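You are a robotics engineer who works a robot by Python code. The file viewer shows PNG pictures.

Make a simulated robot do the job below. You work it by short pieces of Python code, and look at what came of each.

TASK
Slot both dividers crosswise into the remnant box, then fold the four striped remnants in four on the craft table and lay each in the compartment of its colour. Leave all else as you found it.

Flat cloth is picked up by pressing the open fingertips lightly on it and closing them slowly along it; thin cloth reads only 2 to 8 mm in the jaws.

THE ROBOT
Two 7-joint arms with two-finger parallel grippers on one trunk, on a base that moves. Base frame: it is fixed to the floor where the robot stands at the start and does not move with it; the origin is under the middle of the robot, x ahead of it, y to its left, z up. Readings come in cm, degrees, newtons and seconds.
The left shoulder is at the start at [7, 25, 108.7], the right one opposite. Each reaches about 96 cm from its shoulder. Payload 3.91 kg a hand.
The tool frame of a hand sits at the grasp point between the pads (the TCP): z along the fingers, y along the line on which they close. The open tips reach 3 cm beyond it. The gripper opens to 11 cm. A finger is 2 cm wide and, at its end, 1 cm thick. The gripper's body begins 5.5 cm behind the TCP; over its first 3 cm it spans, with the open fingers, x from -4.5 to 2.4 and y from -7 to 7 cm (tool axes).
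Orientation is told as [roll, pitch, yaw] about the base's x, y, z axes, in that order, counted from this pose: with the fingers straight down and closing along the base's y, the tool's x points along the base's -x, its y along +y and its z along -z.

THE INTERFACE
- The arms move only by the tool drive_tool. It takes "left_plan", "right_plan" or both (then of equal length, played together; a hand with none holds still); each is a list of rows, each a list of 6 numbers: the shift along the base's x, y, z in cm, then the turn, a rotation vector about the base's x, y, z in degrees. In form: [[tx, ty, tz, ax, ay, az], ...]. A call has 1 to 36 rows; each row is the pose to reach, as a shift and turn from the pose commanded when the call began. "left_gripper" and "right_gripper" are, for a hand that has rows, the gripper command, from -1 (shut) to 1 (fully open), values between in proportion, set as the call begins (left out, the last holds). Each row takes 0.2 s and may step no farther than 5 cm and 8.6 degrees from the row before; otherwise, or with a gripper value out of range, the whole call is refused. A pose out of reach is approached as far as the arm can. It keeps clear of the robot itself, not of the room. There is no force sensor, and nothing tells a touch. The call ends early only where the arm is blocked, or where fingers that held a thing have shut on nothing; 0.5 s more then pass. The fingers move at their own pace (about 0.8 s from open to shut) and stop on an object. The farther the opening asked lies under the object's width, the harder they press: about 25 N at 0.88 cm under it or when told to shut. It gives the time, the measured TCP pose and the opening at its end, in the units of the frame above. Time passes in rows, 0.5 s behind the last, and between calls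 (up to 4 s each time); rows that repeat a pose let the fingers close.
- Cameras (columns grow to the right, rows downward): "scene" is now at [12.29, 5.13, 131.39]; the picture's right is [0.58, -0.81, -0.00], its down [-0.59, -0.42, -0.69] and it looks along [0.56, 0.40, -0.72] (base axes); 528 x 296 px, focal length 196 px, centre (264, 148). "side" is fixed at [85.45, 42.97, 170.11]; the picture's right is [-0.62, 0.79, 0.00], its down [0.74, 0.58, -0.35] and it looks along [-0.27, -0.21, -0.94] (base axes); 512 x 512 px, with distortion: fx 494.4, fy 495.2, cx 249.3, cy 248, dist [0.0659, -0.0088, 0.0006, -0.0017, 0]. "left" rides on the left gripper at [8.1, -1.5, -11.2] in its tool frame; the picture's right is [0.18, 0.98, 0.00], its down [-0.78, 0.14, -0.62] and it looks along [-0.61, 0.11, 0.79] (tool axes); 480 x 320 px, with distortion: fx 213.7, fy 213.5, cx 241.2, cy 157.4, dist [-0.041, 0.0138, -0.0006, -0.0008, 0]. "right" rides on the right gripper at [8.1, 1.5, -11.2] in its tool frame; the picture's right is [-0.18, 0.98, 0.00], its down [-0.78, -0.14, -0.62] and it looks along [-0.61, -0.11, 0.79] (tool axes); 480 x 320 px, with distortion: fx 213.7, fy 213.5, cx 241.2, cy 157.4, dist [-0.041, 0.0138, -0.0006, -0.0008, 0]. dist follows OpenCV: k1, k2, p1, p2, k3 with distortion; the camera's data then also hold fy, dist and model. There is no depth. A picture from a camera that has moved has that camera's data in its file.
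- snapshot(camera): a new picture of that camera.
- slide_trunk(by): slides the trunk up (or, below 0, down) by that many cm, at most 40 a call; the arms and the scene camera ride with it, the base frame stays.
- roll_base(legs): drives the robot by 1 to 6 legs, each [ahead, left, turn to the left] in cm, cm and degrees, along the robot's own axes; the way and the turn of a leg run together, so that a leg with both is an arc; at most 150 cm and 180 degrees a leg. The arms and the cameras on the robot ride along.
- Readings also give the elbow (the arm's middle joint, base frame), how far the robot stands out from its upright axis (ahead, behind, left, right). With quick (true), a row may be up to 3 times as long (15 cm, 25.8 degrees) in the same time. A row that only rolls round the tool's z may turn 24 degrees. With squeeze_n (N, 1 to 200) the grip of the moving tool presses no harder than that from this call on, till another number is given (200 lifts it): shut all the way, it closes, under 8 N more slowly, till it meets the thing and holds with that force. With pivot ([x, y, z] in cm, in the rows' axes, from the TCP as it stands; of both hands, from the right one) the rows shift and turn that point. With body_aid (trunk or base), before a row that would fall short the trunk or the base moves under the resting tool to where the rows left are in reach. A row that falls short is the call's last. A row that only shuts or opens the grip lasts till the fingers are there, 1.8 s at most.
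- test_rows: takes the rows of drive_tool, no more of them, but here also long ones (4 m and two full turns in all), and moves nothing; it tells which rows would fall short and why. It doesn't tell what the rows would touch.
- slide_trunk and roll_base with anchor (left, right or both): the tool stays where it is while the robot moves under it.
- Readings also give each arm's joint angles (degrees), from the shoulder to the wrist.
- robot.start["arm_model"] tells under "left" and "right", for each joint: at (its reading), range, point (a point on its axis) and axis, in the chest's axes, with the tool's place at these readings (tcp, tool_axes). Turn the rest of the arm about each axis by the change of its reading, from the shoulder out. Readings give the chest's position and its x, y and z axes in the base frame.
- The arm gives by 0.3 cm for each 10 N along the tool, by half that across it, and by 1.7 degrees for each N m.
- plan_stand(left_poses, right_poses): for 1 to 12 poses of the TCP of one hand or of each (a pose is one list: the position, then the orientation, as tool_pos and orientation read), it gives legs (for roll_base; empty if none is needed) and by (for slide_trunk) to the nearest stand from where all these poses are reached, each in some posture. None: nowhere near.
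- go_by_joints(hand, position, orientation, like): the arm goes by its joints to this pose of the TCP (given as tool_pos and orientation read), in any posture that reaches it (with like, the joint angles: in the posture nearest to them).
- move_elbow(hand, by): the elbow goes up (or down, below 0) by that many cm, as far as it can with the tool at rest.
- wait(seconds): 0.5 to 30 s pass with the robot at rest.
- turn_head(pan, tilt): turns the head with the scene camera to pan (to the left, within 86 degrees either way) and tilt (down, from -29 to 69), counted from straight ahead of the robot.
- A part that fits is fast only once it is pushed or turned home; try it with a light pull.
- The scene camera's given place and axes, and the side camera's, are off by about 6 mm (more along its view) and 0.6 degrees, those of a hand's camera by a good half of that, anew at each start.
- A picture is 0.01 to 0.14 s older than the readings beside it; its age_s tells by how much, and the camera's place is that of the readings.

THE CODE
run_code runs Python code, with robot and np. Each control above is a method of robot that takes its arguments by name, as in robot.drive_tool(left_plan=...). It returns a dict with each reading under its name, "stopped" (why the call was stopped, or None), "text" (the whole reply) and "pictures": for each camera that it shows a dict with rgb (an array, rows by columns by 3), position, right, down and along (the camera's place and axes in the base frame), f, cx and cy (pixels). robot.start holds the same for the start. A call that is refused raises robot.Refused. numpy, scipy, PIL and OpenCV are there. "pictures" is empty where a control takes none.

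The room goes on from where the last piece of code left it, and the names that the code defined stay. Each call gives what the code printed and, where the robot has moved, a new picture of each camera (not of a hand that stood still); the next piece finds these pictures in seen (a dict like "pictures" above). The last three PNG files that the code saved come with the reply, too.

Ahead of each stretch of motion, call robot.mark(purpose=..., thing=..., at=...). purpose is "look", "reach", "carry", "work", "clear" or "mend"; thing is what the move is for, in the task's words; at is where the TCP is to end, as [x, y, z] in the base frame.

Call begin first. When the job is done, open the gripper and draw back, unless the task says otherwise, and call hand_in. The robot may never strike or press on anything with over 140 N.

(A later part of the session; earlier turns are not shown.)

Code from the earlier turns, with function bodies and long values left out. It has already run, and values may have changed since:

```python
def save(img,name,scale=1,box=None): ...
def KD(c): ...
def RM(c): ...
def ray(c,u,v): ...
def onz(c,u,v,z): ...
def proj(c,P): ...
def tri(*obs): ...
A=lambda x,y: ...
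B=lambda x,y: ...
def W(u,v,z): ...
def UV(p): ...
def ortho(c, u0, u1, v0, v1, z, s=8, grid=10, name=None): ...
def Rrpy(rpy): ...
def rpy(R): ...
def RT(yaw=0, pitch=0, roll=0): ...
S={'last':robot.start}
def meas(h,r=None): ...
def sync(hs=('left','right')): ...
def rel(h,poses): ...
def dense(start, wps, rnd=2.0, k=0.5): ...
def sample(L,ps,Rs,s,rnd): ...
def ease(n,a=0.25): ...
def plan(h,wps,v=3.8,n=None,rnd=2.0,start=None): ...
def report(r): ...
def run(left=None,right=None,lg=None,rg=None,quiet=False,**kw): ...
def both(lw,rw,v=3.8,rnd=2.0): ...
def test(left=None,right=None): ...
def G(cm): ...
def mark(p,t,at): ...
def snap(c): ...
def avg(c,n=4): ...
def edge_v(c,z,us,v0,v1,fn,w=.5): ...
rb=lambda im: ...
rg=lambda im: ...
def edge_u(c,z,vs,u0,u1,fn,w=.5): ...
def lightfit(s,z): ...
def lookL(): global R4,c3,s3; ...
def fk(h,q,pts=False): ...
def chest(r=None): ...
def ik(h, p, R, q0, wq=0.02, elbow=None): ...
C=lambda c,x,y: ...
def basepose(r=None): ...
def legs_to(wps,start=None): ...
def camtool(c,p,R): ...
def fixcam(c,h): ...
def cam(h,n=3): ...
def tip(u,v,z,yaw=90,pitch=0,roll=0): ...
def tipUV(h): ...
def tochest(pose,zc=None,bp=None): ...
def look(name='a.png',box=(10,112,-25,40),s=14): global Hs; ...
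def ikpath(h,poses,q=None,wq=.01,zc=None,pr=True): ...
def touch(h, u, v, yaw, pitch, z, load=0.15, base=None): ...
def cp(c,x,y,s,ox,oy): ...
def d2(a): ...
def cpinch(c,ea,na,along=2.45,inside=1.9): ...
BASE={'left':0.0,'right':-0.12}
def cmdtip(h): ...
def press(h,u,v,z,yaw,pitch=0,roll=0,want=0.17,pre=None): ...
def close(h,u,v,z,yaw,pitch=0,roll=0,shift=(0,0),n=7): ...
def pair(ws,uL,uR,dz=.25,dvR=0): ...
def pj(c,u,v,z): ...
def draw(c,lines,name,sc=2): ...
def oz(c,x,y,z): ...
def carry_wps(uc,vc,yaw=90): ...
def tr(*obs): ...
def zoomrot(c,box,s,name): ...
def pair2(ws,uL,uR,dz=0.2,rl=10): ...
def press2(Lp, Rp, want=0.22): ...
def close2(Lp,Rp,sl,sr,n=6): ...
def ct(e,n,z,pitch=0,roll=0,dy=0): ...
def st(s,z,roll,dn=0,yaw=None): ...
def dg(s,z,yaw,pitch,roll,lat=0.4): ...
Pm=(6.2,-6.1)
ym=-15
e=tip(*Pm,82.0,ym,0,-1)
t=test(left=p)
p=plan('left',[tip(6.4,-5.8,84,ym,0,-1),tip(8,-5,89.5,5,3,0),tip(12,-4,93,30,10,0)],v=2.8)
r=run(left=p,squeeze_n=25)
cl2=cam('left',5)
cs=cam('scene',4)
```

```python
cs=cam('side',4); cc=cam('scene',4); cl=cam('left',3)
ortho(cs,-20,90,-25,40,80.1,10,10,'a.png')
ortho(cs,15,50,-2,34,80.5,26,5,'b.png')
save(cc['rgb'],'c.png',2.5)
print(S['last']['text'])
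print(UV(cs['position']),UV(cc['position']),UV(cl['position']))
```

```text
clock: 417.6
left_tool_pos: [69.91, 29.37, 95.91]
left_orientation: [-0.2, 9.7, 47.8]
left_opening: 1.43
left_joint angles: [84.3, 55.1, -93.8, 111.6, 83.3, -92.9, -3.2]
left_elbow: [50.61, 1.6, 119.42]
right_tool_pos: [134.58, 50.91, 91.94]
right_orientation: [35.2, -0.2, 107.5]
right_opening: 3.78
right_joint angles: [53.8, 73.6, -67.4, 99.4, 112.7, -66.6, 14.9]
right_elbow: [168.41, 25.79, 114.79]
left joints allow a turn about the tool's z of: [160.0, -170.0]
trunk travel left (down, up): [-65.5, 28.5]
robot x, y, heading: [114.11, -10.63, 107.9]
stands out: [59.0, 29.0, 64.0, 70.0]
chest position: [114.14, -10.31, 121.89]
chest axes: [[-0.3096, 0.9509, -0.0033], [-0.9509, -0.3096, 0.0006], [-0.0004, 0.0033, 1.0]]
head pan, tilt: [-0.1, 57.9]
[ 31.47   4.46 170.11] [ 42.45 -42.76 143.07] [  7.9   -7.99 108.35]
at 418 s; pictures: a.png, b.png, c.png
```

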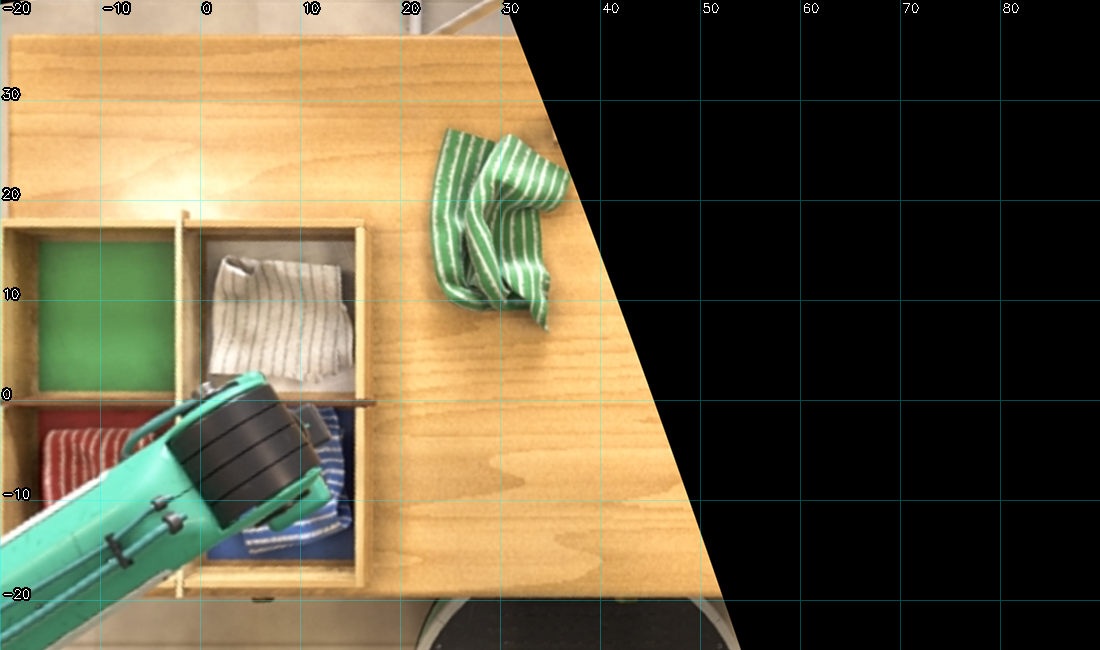

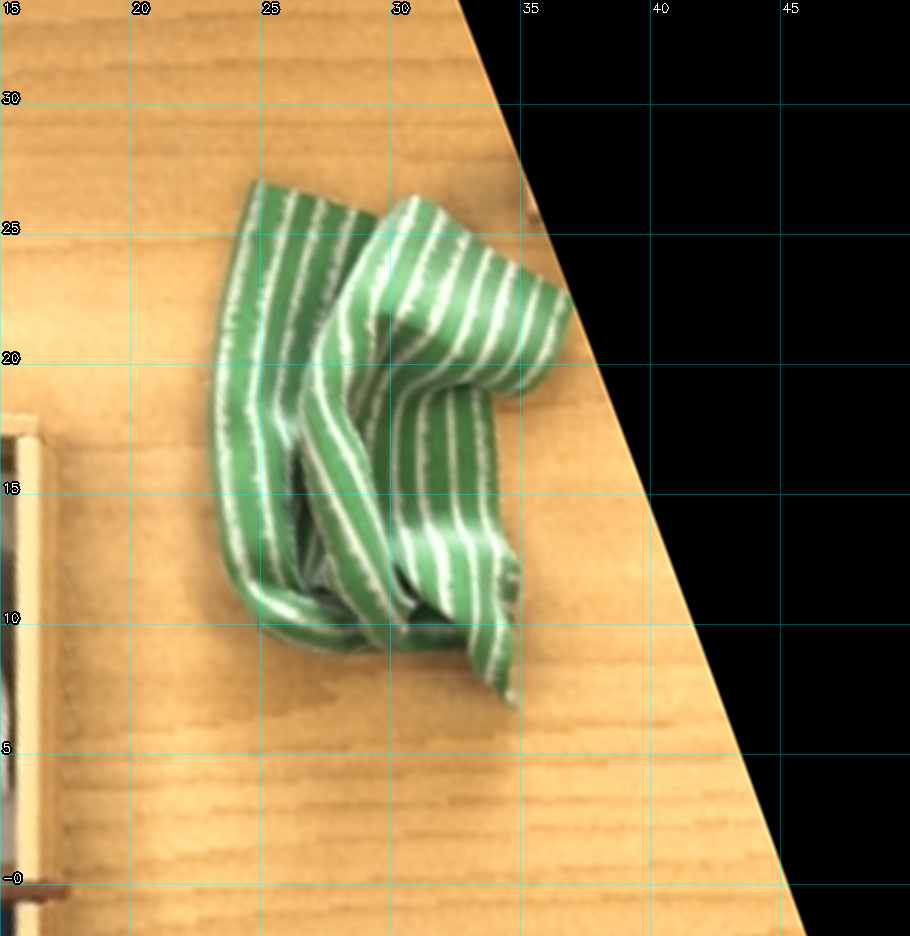

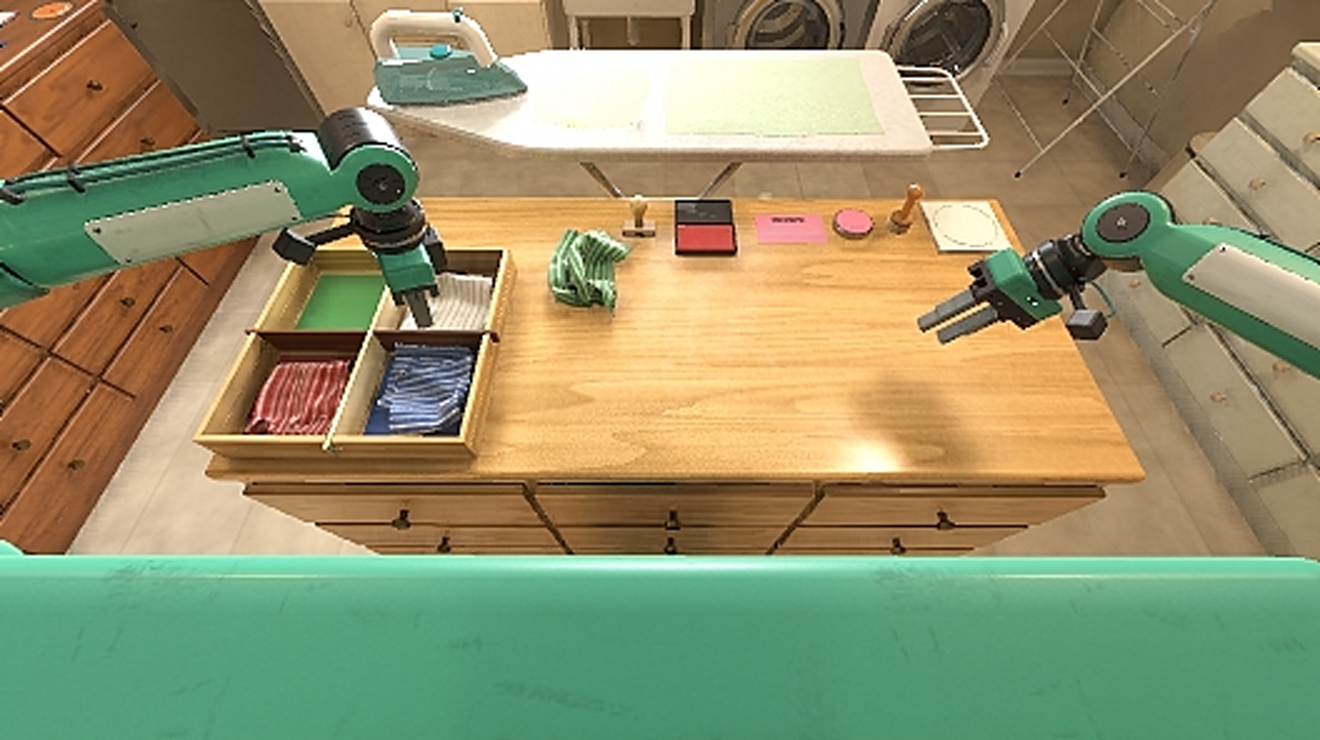

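```python
cr=cam('right',3)
zoomrot(cl,(0,0,480,320),2.5,'a.png')
zoomrot(cr,(0,0,480,320),2.5,'b.png')
cc=cam('scene',8)
save(cc['rgb'],'c.png',14,(205,72,275,132))
```

```text
at 418 s; pictures: a.png, b.png, c.png
```

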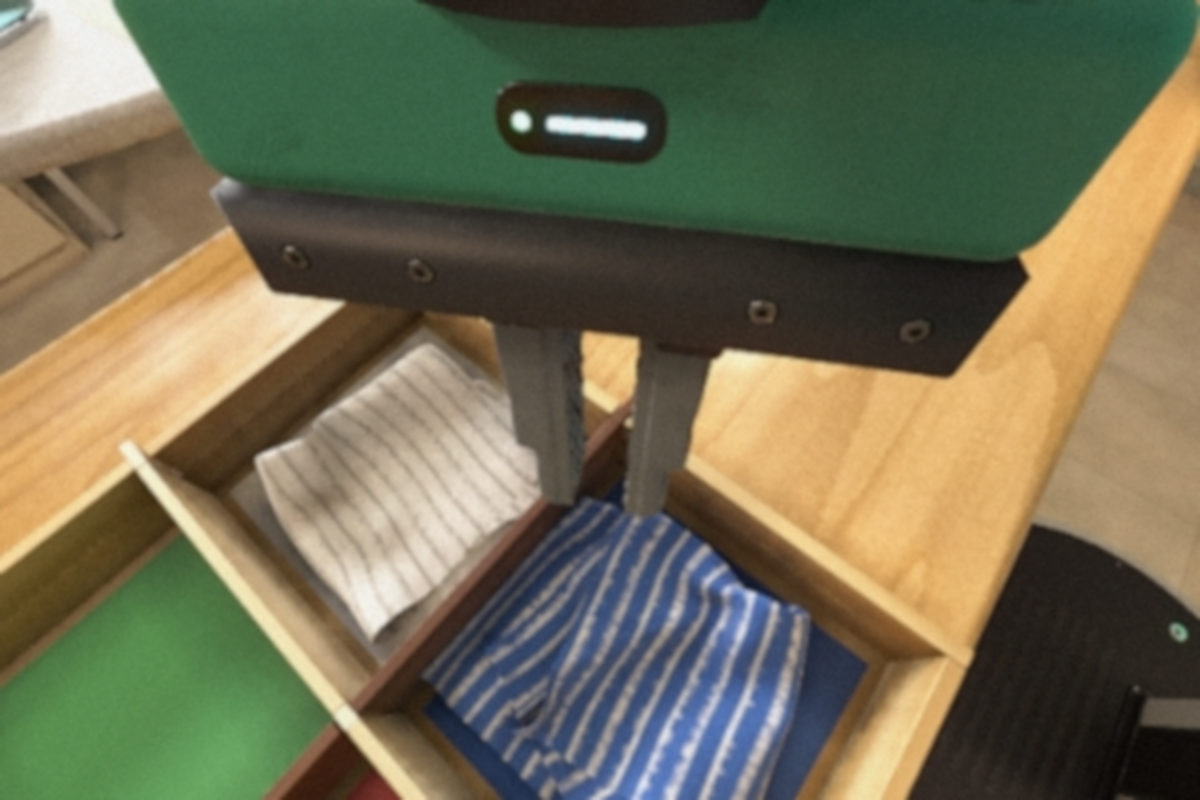

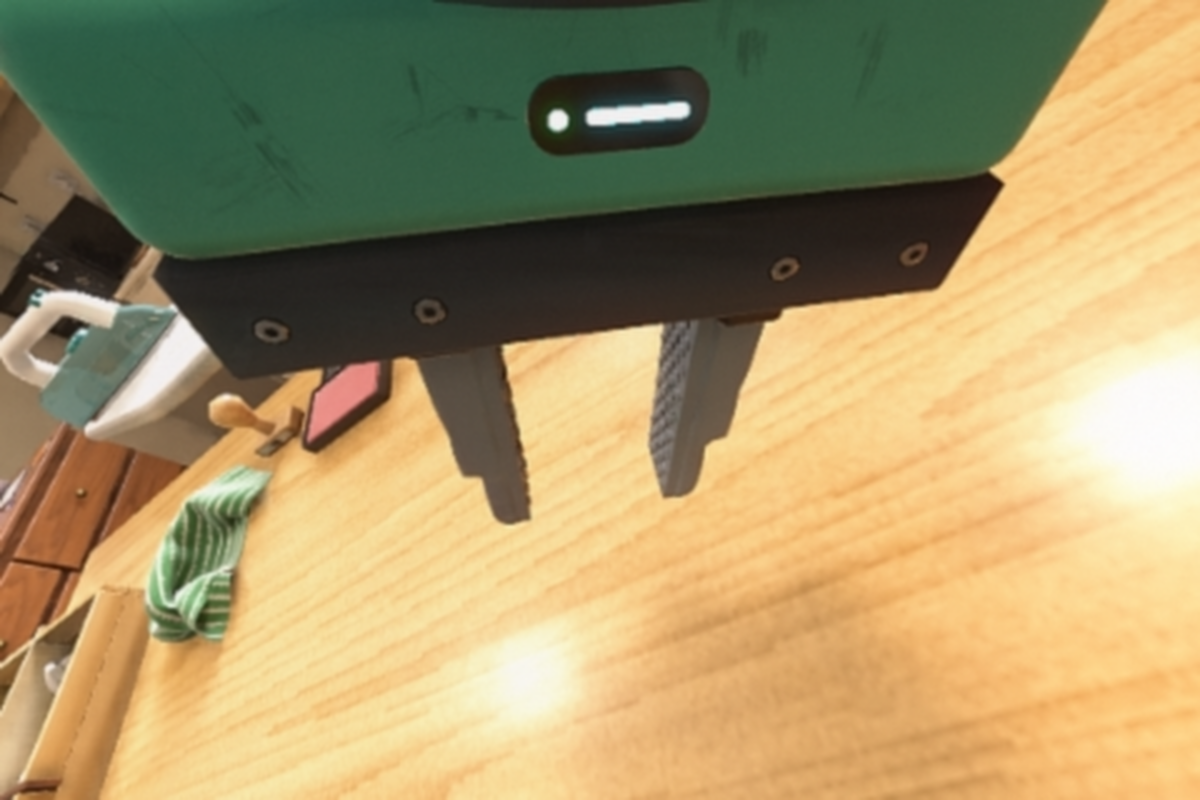

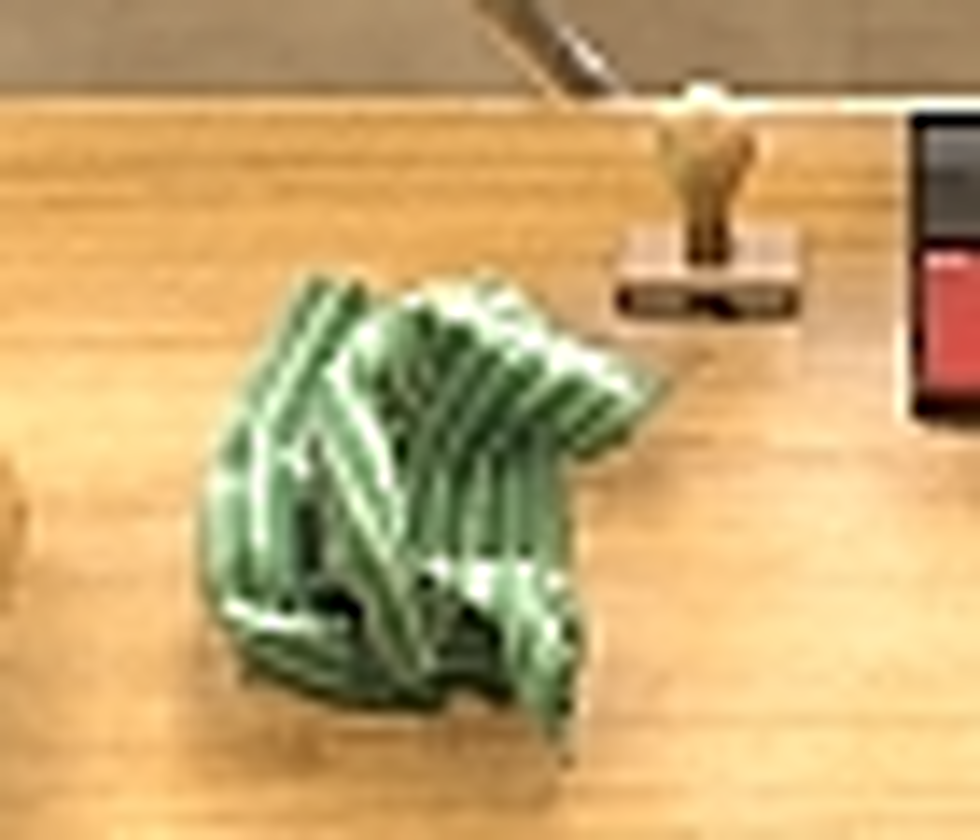

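```python
zoomrot(cr,(355,50,435,145),11,'a.png')
print(cr['rgb'].shape)
pC=pj(cs,34.7,6.9,80.5); pB=pj(cs,37.0,22.8,80.5)
print(pC,pB)
print('C',tr((cs,*pC),(cc,205+565/14-.5,72+745/14-.5)))
print('B',tr((cs,*pB),(cc,205+668/14-.5,72+380/14-.5)))
print('A',tr((cs,*pj(cs,24.7,27.1,80.5)),(cc,205+312/14-.5,72+280/14-.5)))
x0,y0=int(pC[0])-25,int(pC[1])-30
save(cs['rgb'],'b.png',8,(int(pC[0])-45,int(pC[1])-20,int(pC[0])+95,int(pC[1])+100))
```

```text
(320, 480, 3)
[256.25 458.19] [345.39 512.08]
C (array([34.64,  6.88, 81.05]), [0.04, 0.04])
B (array([37.  , 22.96, 79.7 ]), [0.05, 0.05])
A (array([24.85, 27.3 , 79.9 ]), [0.2, 0.2])
at 418 s; pictures: a.png, b.png
```

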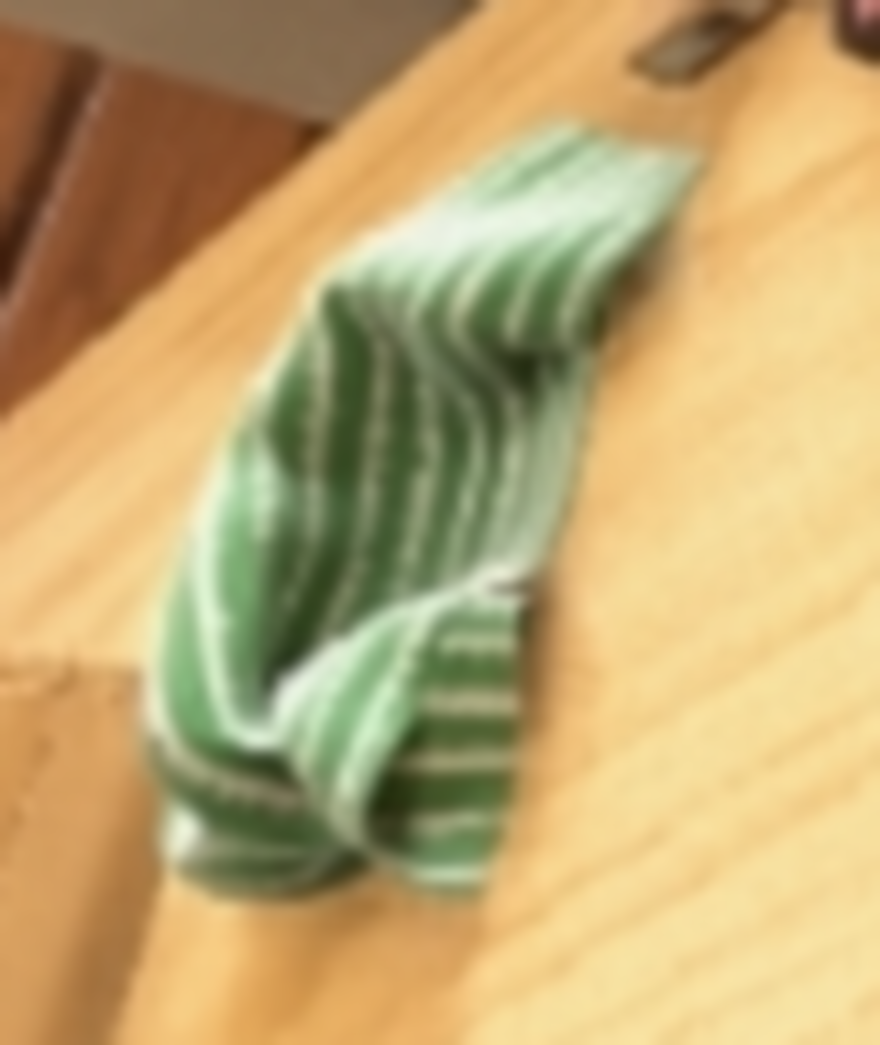

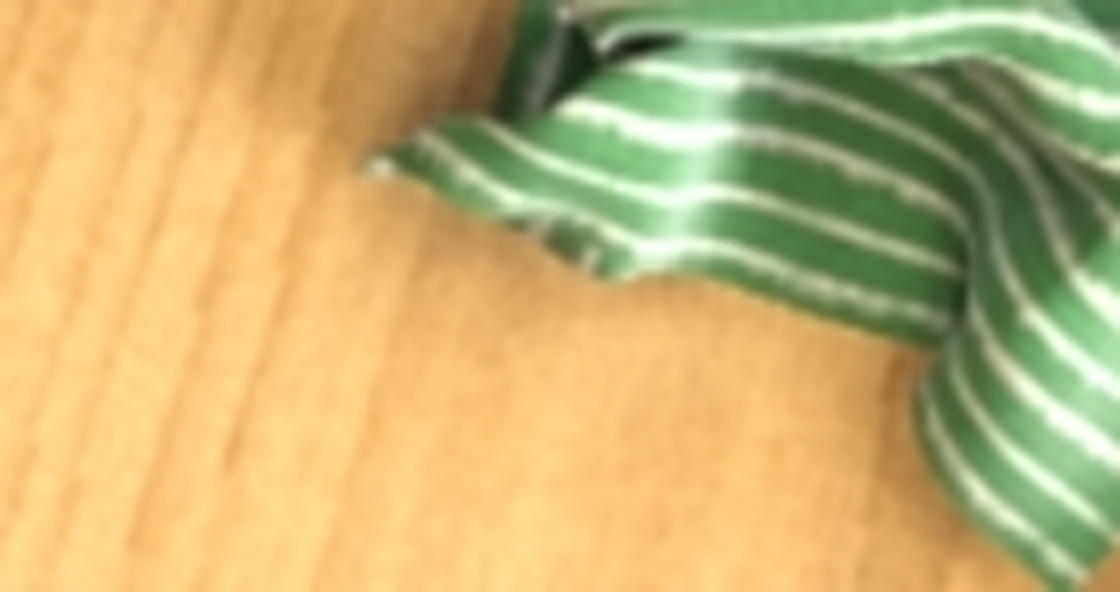

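```python
def zr2pix(x,y,box,s): return (box[2]-1-(x/s-.5)+0, box[3]-1-(y/s-.5))
def pix2zr(p,box,s): return ((box[2]-1-p[0]+.5)*s,(box[3]-1-p[1]+.5)*s)
bx=(355,50,435,145)
for nm,P in [('C',(35.1,6.5,81.05)),('B',(37.5,22.6,80.1)),('C83',(35.1,6.4,83)),('e',(35.3,12,80.2)),('e2',(35.3,12,83))]:
    print(nm,np.round(pix2zr(pj(cr,*P),bx,11)))
for nm,q in [('low near',(490,890)),('low far',(520,600)),('B',(705,155)),('low l',(410,880))]:
    print(nm,oz(cr,*zr2pix(*q,bx,11),80.2).round(2))
print(tr((cs,*pC),(cr,*zr2pix(490,890,bx,11))),tr((cs,*pC),(cr,*zr2pix(350,820,bx,11))))
```

```text
C [416. 879.]
B [691. 130.]
C83 [302. 871.]
e [532. 606.]
e2 [386. 577.]
low near [36.26  6.05 80.2 ]
low far [34.7  12.35 80.2 ]
B [38.65 21.3  80.2 ]
low l [32.76  7.28 80.2 ]
(array([34.68,  6.77, 79.5 ]), [0.17, 0.17]) (array([34.75,  7.17, 82.33]), [0.34, 0.34])
at 418 s; pictures: none, as the robot has not moved
```

```python
print('stamp top',tr((cc,205+705/14-.5,72+92/14-.5),(cr,*zr2pix(212,408,(0,0,480,320),2.5))))
print('stamp base L',oz(cc,205+617/14-.5,72+318/14-.5,80.1),'R',oz(cc,205+800/14-.5,72+318/14-.5,80.1))
t=test(right=plan('right',[tip(55,10,92,75,-10,15),tip(36,21,86,60,-12,1),tip(35.7,21.3,80.2,60,-12,1)]))
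t=test(left=plan('left',[tip(22,15,93,60,0,0),tip(26.2,24.5,86,75,-6,-1),tip(26.2,24.5,80,75,-6,-1)]))
for u,y,r in [(28,0,70),(28,-20,70),(40,0,70),(40,-25,65),(34,0,60),(50,-30,65)]:
    print(u,y,r); t=test(left=plan('left',[tip(25,-8,95,20,0,20),tip(u,-24,88,y,0,r),tip(u,-20.5,80.3,y,0,r)]))
```

```text
stamp top (array([38.23, 26.64, 87.25]), [0.56, 0.56])
stamp base L [35.23 25.35 80.1 ] R [41.2  25.36 80.1 ]
every row is in reach
every row is in reach
28 0 70
left hand would fall short: row 8, 9, 10, 11, 12, 13, 14, 15 (row 8: joint 4 at its end (1 is at the shoulder); short by 1.5 cm and 4.0 degrees; another posture of the arm reaches the last pose; with body_aid the robot looks for a place from which the rows are in reach)
28 -20 70
left hand would fall short: row 8, 9, 10, 11, 12, 13, 14, 15, 16, 17, 18 (row 8: joint 4 at its end (1 is at the shoulder); short by 0.3 cm and 1.0 degrees; another posture of the arm reaches the last pose; with body_aid the robot looks for a place from which the rows are in reach)
40 0 70
left hand would fall short: row 11, 12, 13, 14, 15, 16 (row 11: the arm would meet the robot's body; short by 3.3 cm and 7.0 degrees; another posture of the arm reaches the last pose; with body_aid the robot looks for a place from which the rows are in reach)
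40 -25 65
left hand would fall short: row 9, 10, 11, 12, 13, 14, 15 (row 9: joint 4 at its end (1 is at the shoulder); short by 0.8 cm and 2.0 degrees; another posture of the arm reaches the last pose; with body_aid the robot looks for a place from which the rows are in reach)
34 0 60
left hand would fall short: row 8, 9, 10, 11, 12, 13, 14, 15 (row 8: joint 4 at its end (1 is at the shoulder); short by 0.8 cm and 2.0 degrees; another posture of the arm reaches the last pose; with body_aid the robot looks for a place from which the rows are in reach)
50 -30 65
left hand would fall short: row 13, 14, 15, 16, 17, 18 (row 13: the arm would meet the robot's body; short by 3.6 cm and 8.0 degrees; another posture of the arm reaches the last pose; with body_aid the robot looks for a place from which the rows are in reach)
at 418 s; pictures: scene, side
```

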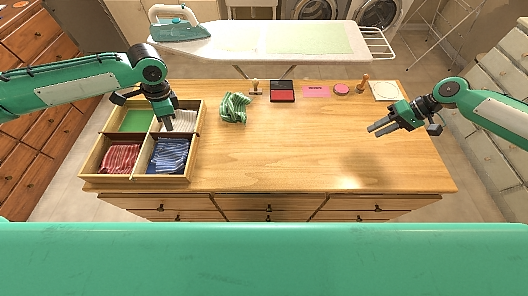

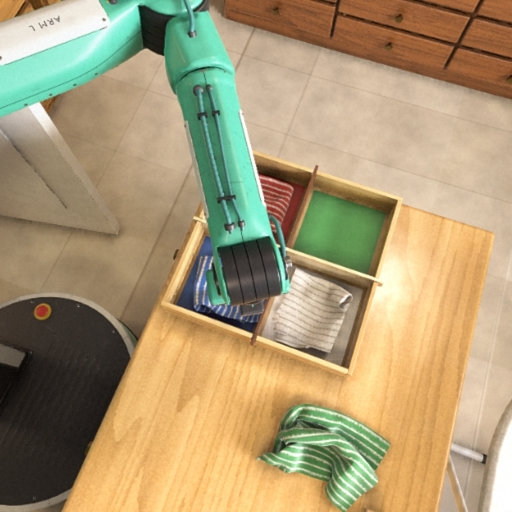

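```python
mark('reach','green remnant',W(35.7,21.3,83))
l,r_=both([tip(19.5,21.5,93.5,72,-6,0)],[tip(55,9,93,75,-8,15),tip(37,19.3,88.5,60,-12,2)])
t=test(left=l,right=r_)
if 'every row' in t['text']:
    r=run(left=l,right=r_,lg=G(3.2),rg=G(3.0))
    cr=cam('right',3); cl=cam('left',3)
    zoomrot(cr,(90,0,390,200),4,'a.png'); zoomrot(cl,(60,0,360,200),4,'b.png')
    ortho(cr,22,46,6,32,80.2,36,2,'c.png')
```

```text
every row is in reach
left UV [19.45 21.3  96.42] rpy [-0.4 -6.4 89.8] open 3.21 err [ 0.02  0.11 -0.06] J [82.6, 28.9, -86.1, 63.5, 82.5, -81.0, 16.4]
right UV [36.7  18.73 91.37] rpy [  2.4 -11.9  77.7] open 2.97 err [-0.08 -0.01 -0.06] J [76.5, -2.2, -83.8, 50.6, 63.6, -82.6, 83.7]
stopped: None t 421.9 base [114.11, -10.63, 107.9] chest [113.87, -10.18, 122.07]
at 422 s; pictures: scene, right, left, side, a.png, b.png, c.png
```

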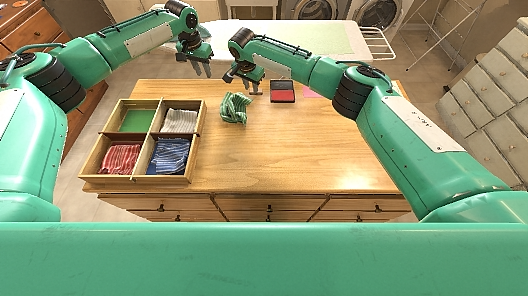

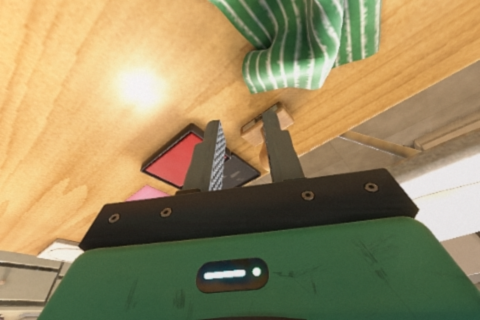

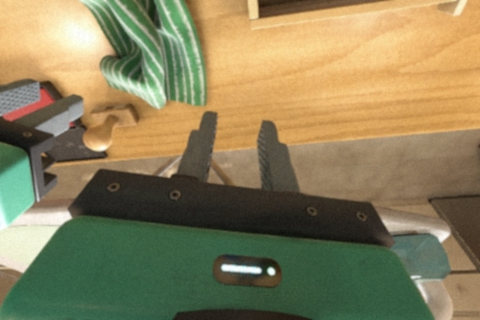

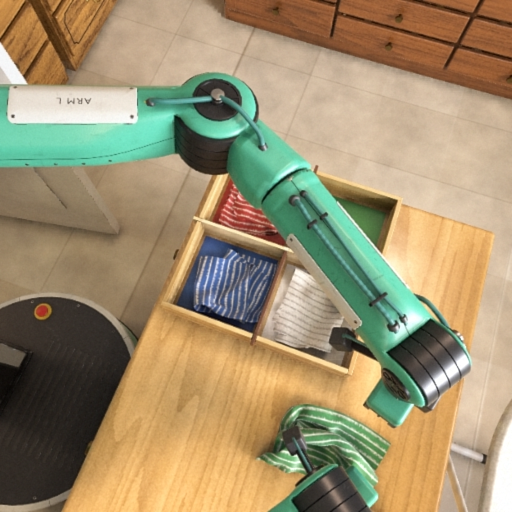

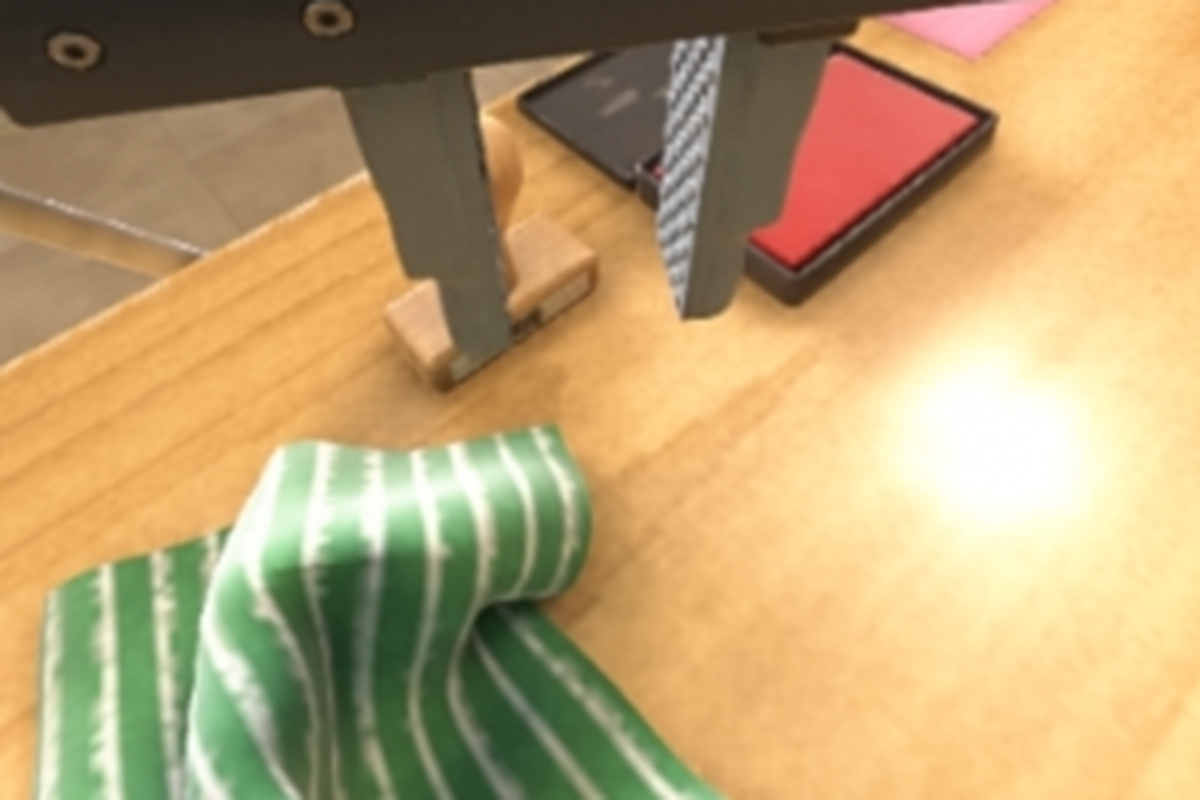

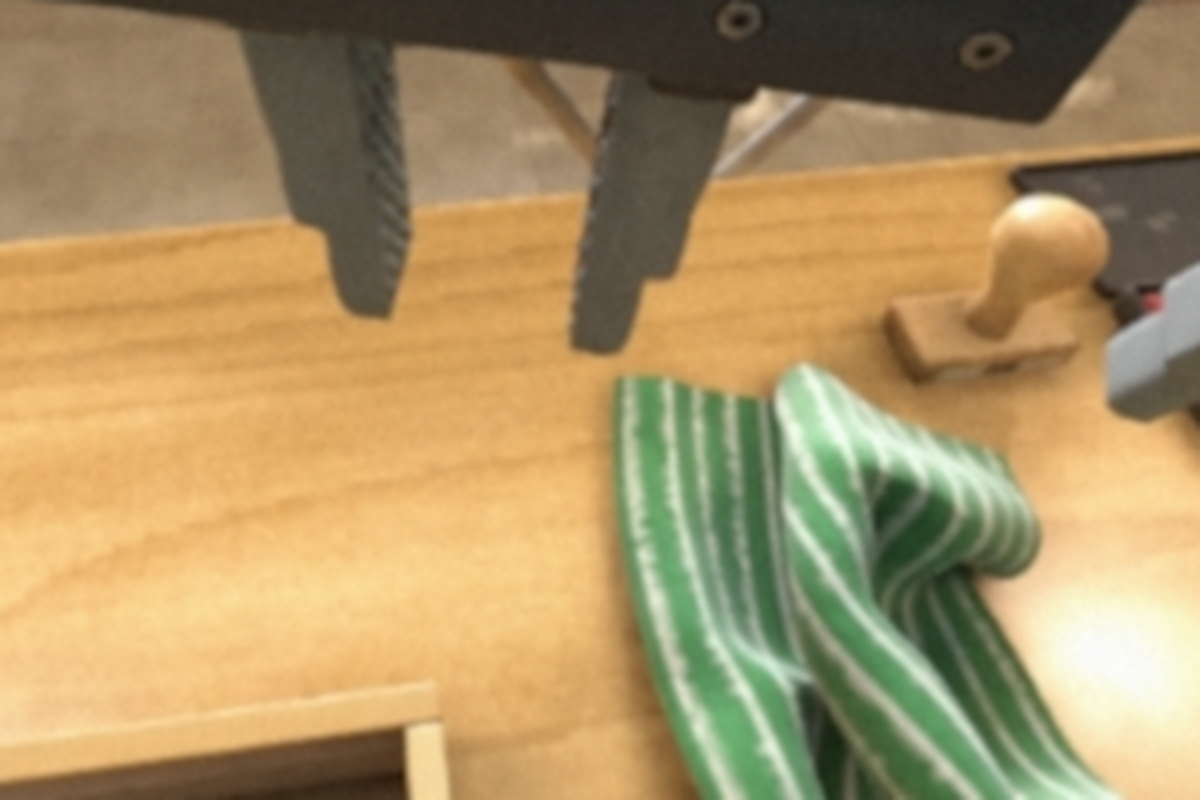

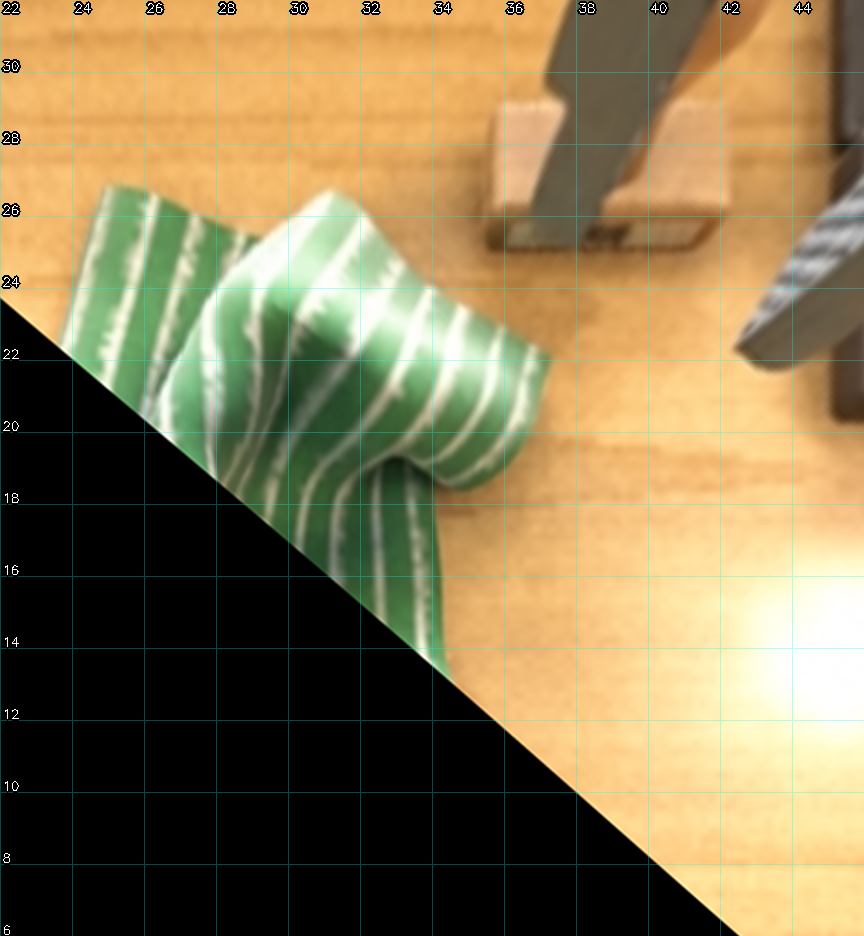

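```python
bR=(90,0,390,200); bL=(60,0,360,200)
def R_(x,y): return (cr,*zr2pix(x,y,bR,4))
def L_(x,y): return (cl,*zr2pix(x,y,bL,4))
print('B',tr(R_(555,425),L_(1005,457)))
print('A',tr(R_(45,592),L_(617,378)))
print('roll low',tr(R_(545,598),L_(1005,575)))
print('ridge',tr(R_(590,510),L_(1042,535)))
print('top apex',tr(R_(285,443),L_(803,365)))
print('stamp corner',tr(R_(443,392),L_(915,382)))
print('A 2nd stripe',tr(R_(105,566),L_(665,380)),'3rd',tr(R_(157,552),L_(697,390)))
print('B 3rd stripe',tr(R_(455,445),L_(945,437)))
```

```text
B (array([37.14, 21.78, 80.77]), [0.04, 0.04])
A (array([25.15, 26.12, 81.1 ]), [0.04, 0.04])
roll low (array([33.93, 17.82, 82.41]), [0.14, 0.14])
ridge (array([36.02, 18.88, 81.88]), [0.11, 0.11])
top apex (array([31.3 , 25.4 , 81.82]), [0.01, 0.01])
stamp corner (array([35.47, 24.74, 80.79]), [0.05, 0.05])
A 2nd stripe (array([26.59, 25.56, 81.49]), [0.03, 0.03]) 3rd (array([27.64, 25.2 , 81.26]), [0.01, 0.01])
B 3rd stripe (array([34.48, 22.09, 82.3 ]), [0.01, 0.01])
at 422 s; pictures: none, as the robot has not moved
```

```python
mark('reach','green remnant',W(35.8,21.1,83.1))
Rp=(35.8,21.1,80.15,64,-6,1.2)
w=plan('right',[tip(35.9,20.9,84,64,-7,1.2),tip(35.8,21.1,80.9,64,-6,1.2)],v=2.2)+[tip(35.8,21.1,80.45,64,-6,1.2),tip(*Rp)]
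t=test(right=w)
if 'every row' in t['text']:
    r=run(right=w)
    print(tipUV('right'),cmdtip('right'),BASE)
    cr=cam('right',3); cl=cam('left',3)
    zoomrot(cr,(120,20,360,180),5,'a.png'); zoomrot(cl,(40,0,240,160),5,'b.png')
```

```text
every row is in reach
left UV [19.45 21.22 96.47] rpy [-0.4 -6.4 89.8] open 3.21 err [ 0.04  0.03 -0.01] J [82.6, 28.9, -86.1, 63.4, 82.5, -80.9, 16.4]
right UV [35.47 21.12 83.39] rpy [ 1.3 -6.2 81.7] open 2.97 err [-0.33  0.24  0.26] J [72.5, -17.7, -80.3, 14.6, 66.3, -73.1, 60.5]
stopped: None t 423.7 base [114.12, -10.63, 107.9] chest [113.88, -10.29, 122.1]
[35.55 21.44 80.41] [35.8  21.1  80.15] {'left': 0.0, 'right': -0.12}
at 424 s; pictures: scene, right, side, a.png, b.png
```

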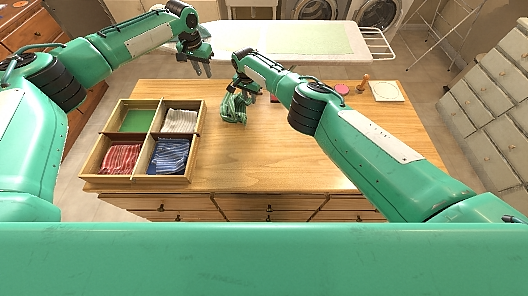

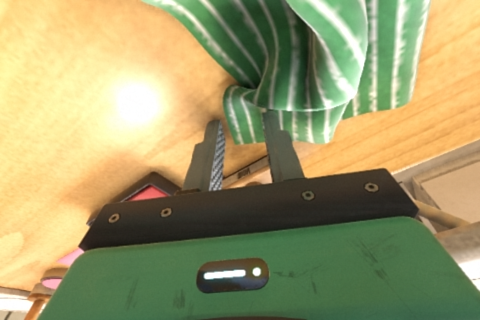

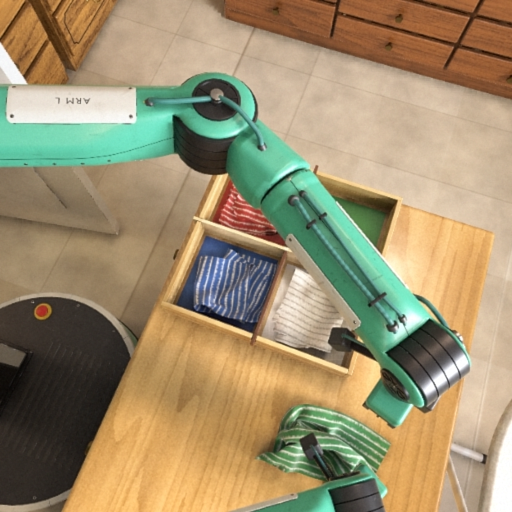

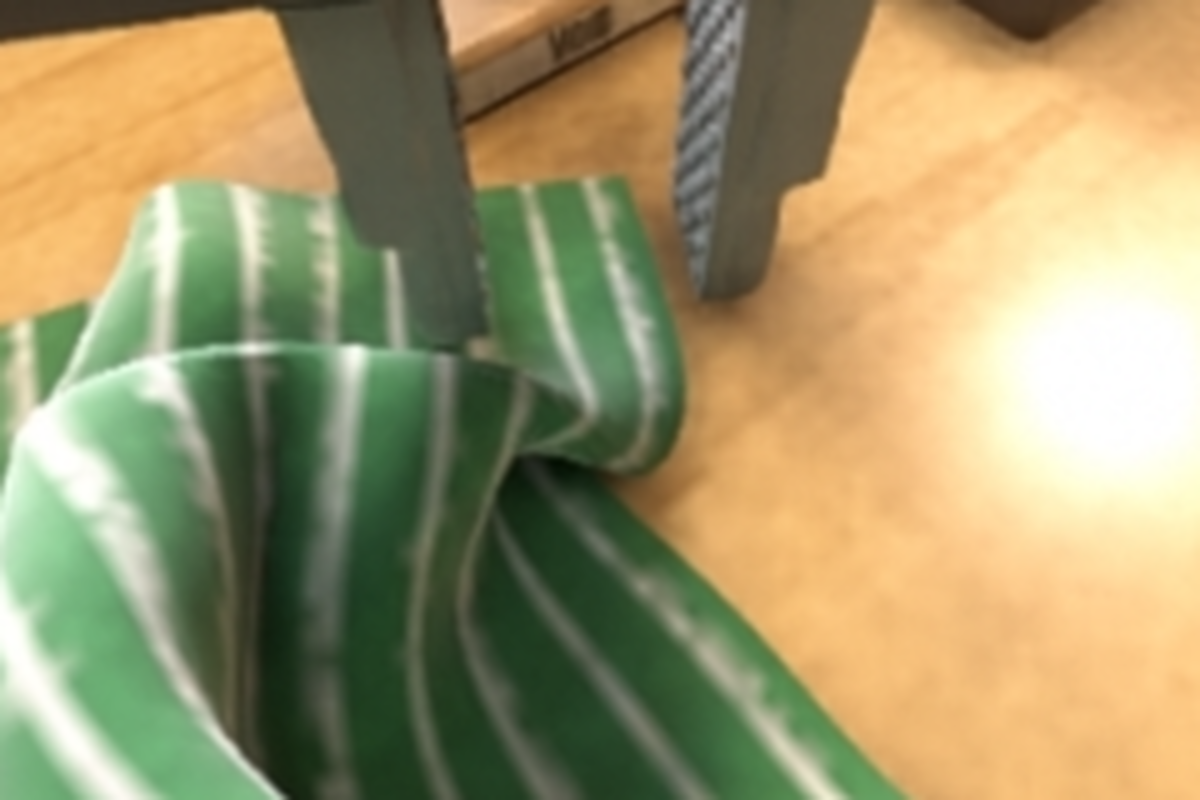

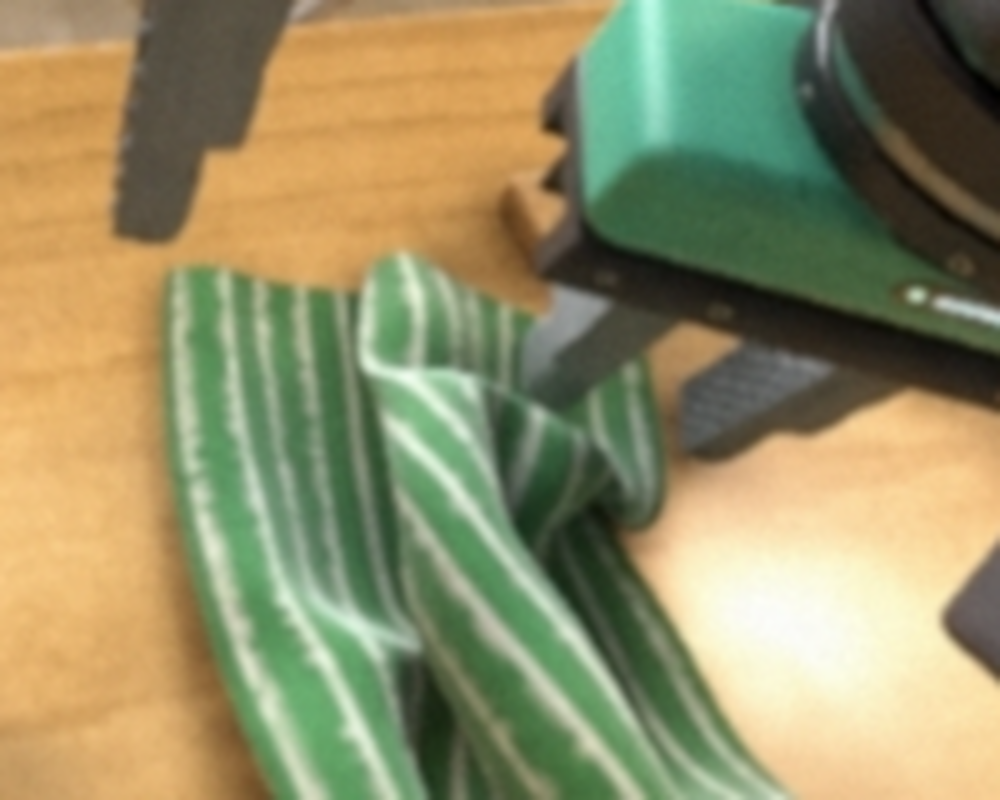

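```python
mark('work','green remnant',W(34.8,21.5,83.2))
t=test(right=[tip(35.8-1.0*f,21.1+0.45*f,80.25,64,-6,1.2) for f in (.3,.6,1)])
if 'every row' in t['text']:
    r=close('right',35.8,21.1,80.25,64,-6,1.2,shift=(-1.0,0.45),n=6)
    print(tipUV('right'))
    cr=cam('right',3); cl=cam('left',3)
    zoomrot(cr,(120,20,360,180),5,'a.png'); zoomrot(cl,(40,0,240,160),5,'b.png')
```

```text
right hand would fall short: row 2, 3 (row 2: the arm is stretched; short by 0.4 cm and 0.0 degrees; the last pose is in reach with the trunk moved by -5.0 cm; with body_aid the robot looks for a place from which the rows are in reach)
at 424 s; pictures: scene, side
```

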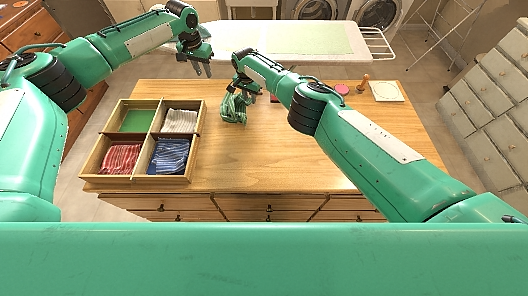

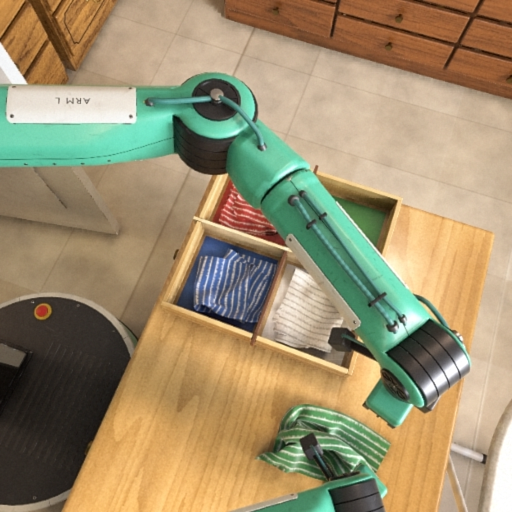

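```python
rows=[tip(35.8-1.0*f,21.1+0.45*f,80.25+0.04*f,64,-6-3.5*f,1.2+0.8*f) for f in np.linspace(.15,1,6)]
t=test(right=rows)
if 'every row' in t['text']:
    r=run(right=rows,rg=-1,squeeze_n=7,quiet=True); o=r['right_opening']
    r=run(right=[rows[-1]],rg=-1,squeeze_n=25); print(o,r['right_opening'])
    print(tipUV('right'))
    cr=cam('right',3); cl=cam('left',3)
    zoomrot(cr,(120,20,360,180),5,'a.png'); zoomrot(cl,(40,0,240,160),5,'b.png')
```

```text
every row is in reach
left UV [19.45 21.24 96.47] rpy [-0.4 -6.4 89.8] open 3.21 err [ 0.04  0.05 -0.01] J [82.6, 28.9, -86.1, 63.5, 82.5, -81.0, 16.4]
right UV [34.41 21.33 83.43] rpy [ 2.3 -9.5 81.6] open 0.18 err [-0.34  0.18  0.18] J [72.1, -16.7, -81.7, 18.9, 63.8, -71.6, 64.6]
stopped: None t 426.3 base [114.11, -10.63, 107.9] chest [113.85, -10.25, 122.09]
0.18 0.18
[34.52 21.83 80.47]
at 426 s; pictures: scene, right, side, a.png, b.png
```

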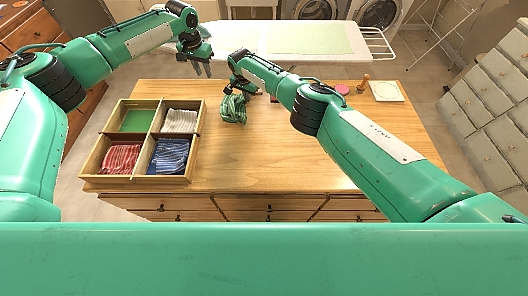

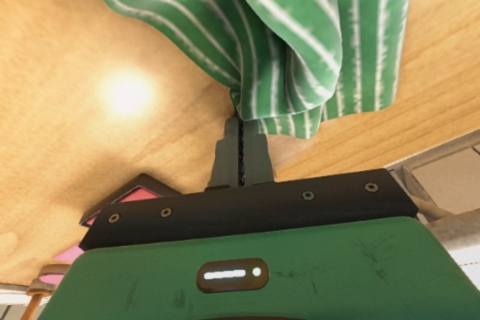

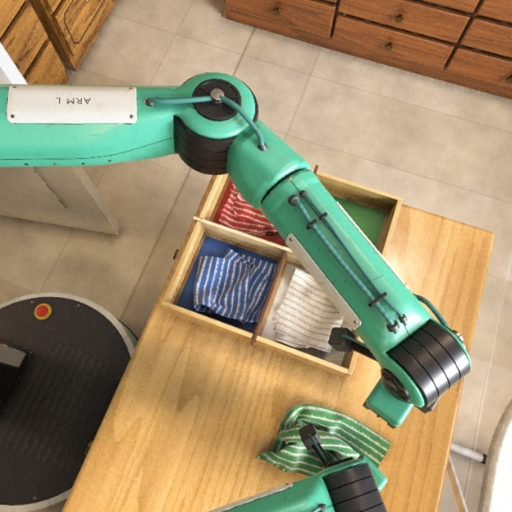

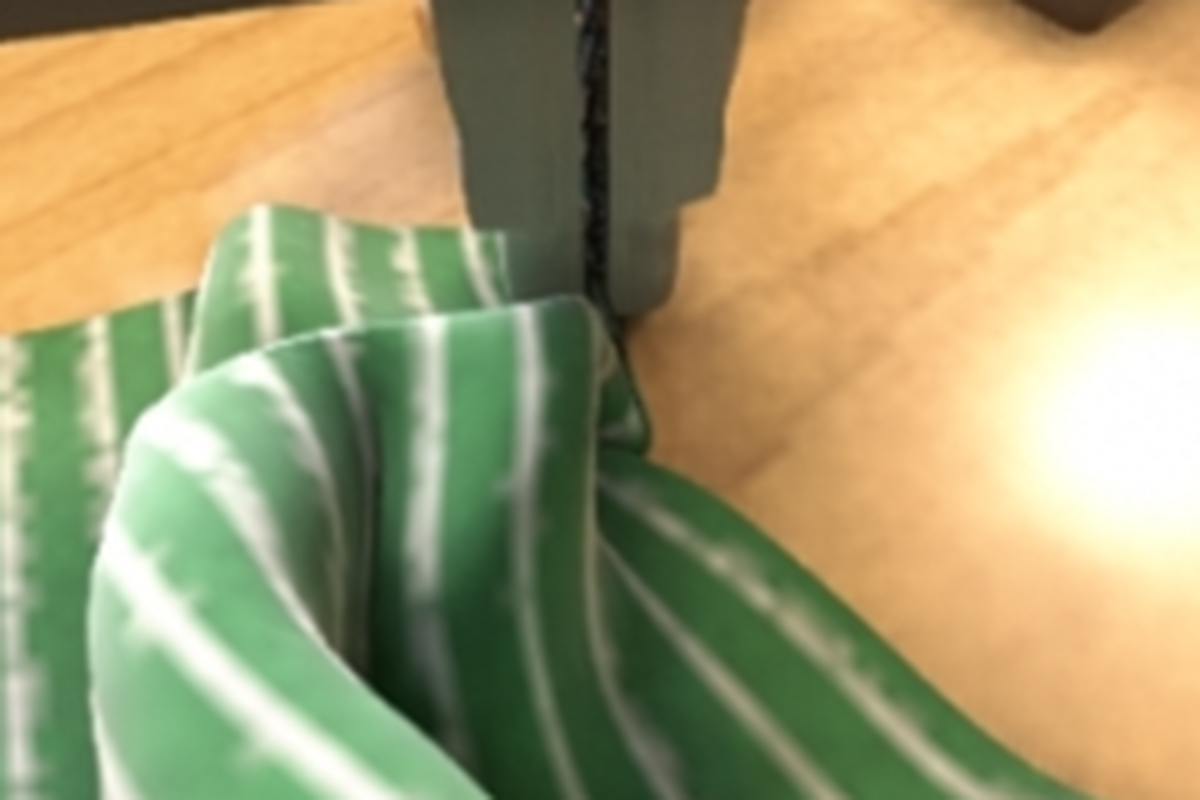

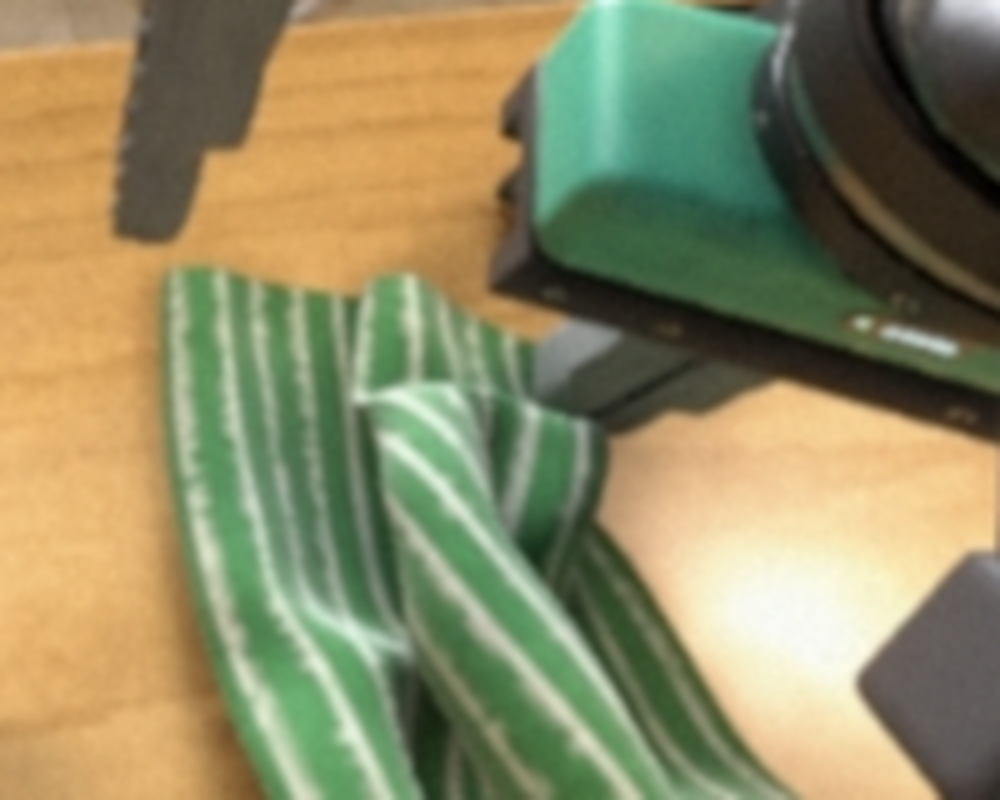

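```python
mark('work','green remnant',W(42.5,17.5,87.5))
l,r_=both([tip(20.5,22.5,92,72,-7,-2),tip(25.0,23.3,86.5,75,-9,-2)],[tip(35.3,20.8,83,64,-10,4),tip(42.3,17.3,84.8,70,-10,12)],v=2.0)
t=test(left=l,right=r_)
if 'every row' in t['text']:
    r=run(left=l,right=r_)
    cr=cam('right',3); cl=cam('left',3)
    zoomrot(cr,(150,0,480,220),3.5,'a.png'); zoomrot(cl,(20,0,350,220),3.5,'b.png')
    ortho(cl,18,46,12,32,80.2,36,2,'c.png')
```

```text
every row is in reach
left UV [24.81 22.92 89.44] rpy [-2.3 -9.2 93. ] open 3.21 err [ 0.01  0.06 -0.02] J [77.6, 21.9, -87.2, 56.4, 80.3, -72.5, 19.9]
right UV [42.68 16.59 87.67] rpy [ 12.2 -10.2  87.5] open 0.18 err [-0.02 -0.03 -0.02] J [71.3, 13.5, -83.1, 69.0, 65.0, -71.2, 76.0]
stopped: None t 428.2 base [114.11, -10.63, 107.9] chest [113.91, -10.17, 122.0]
at 428 s; pictures: scene, right, left, side, a.png, b.png, c.png
```

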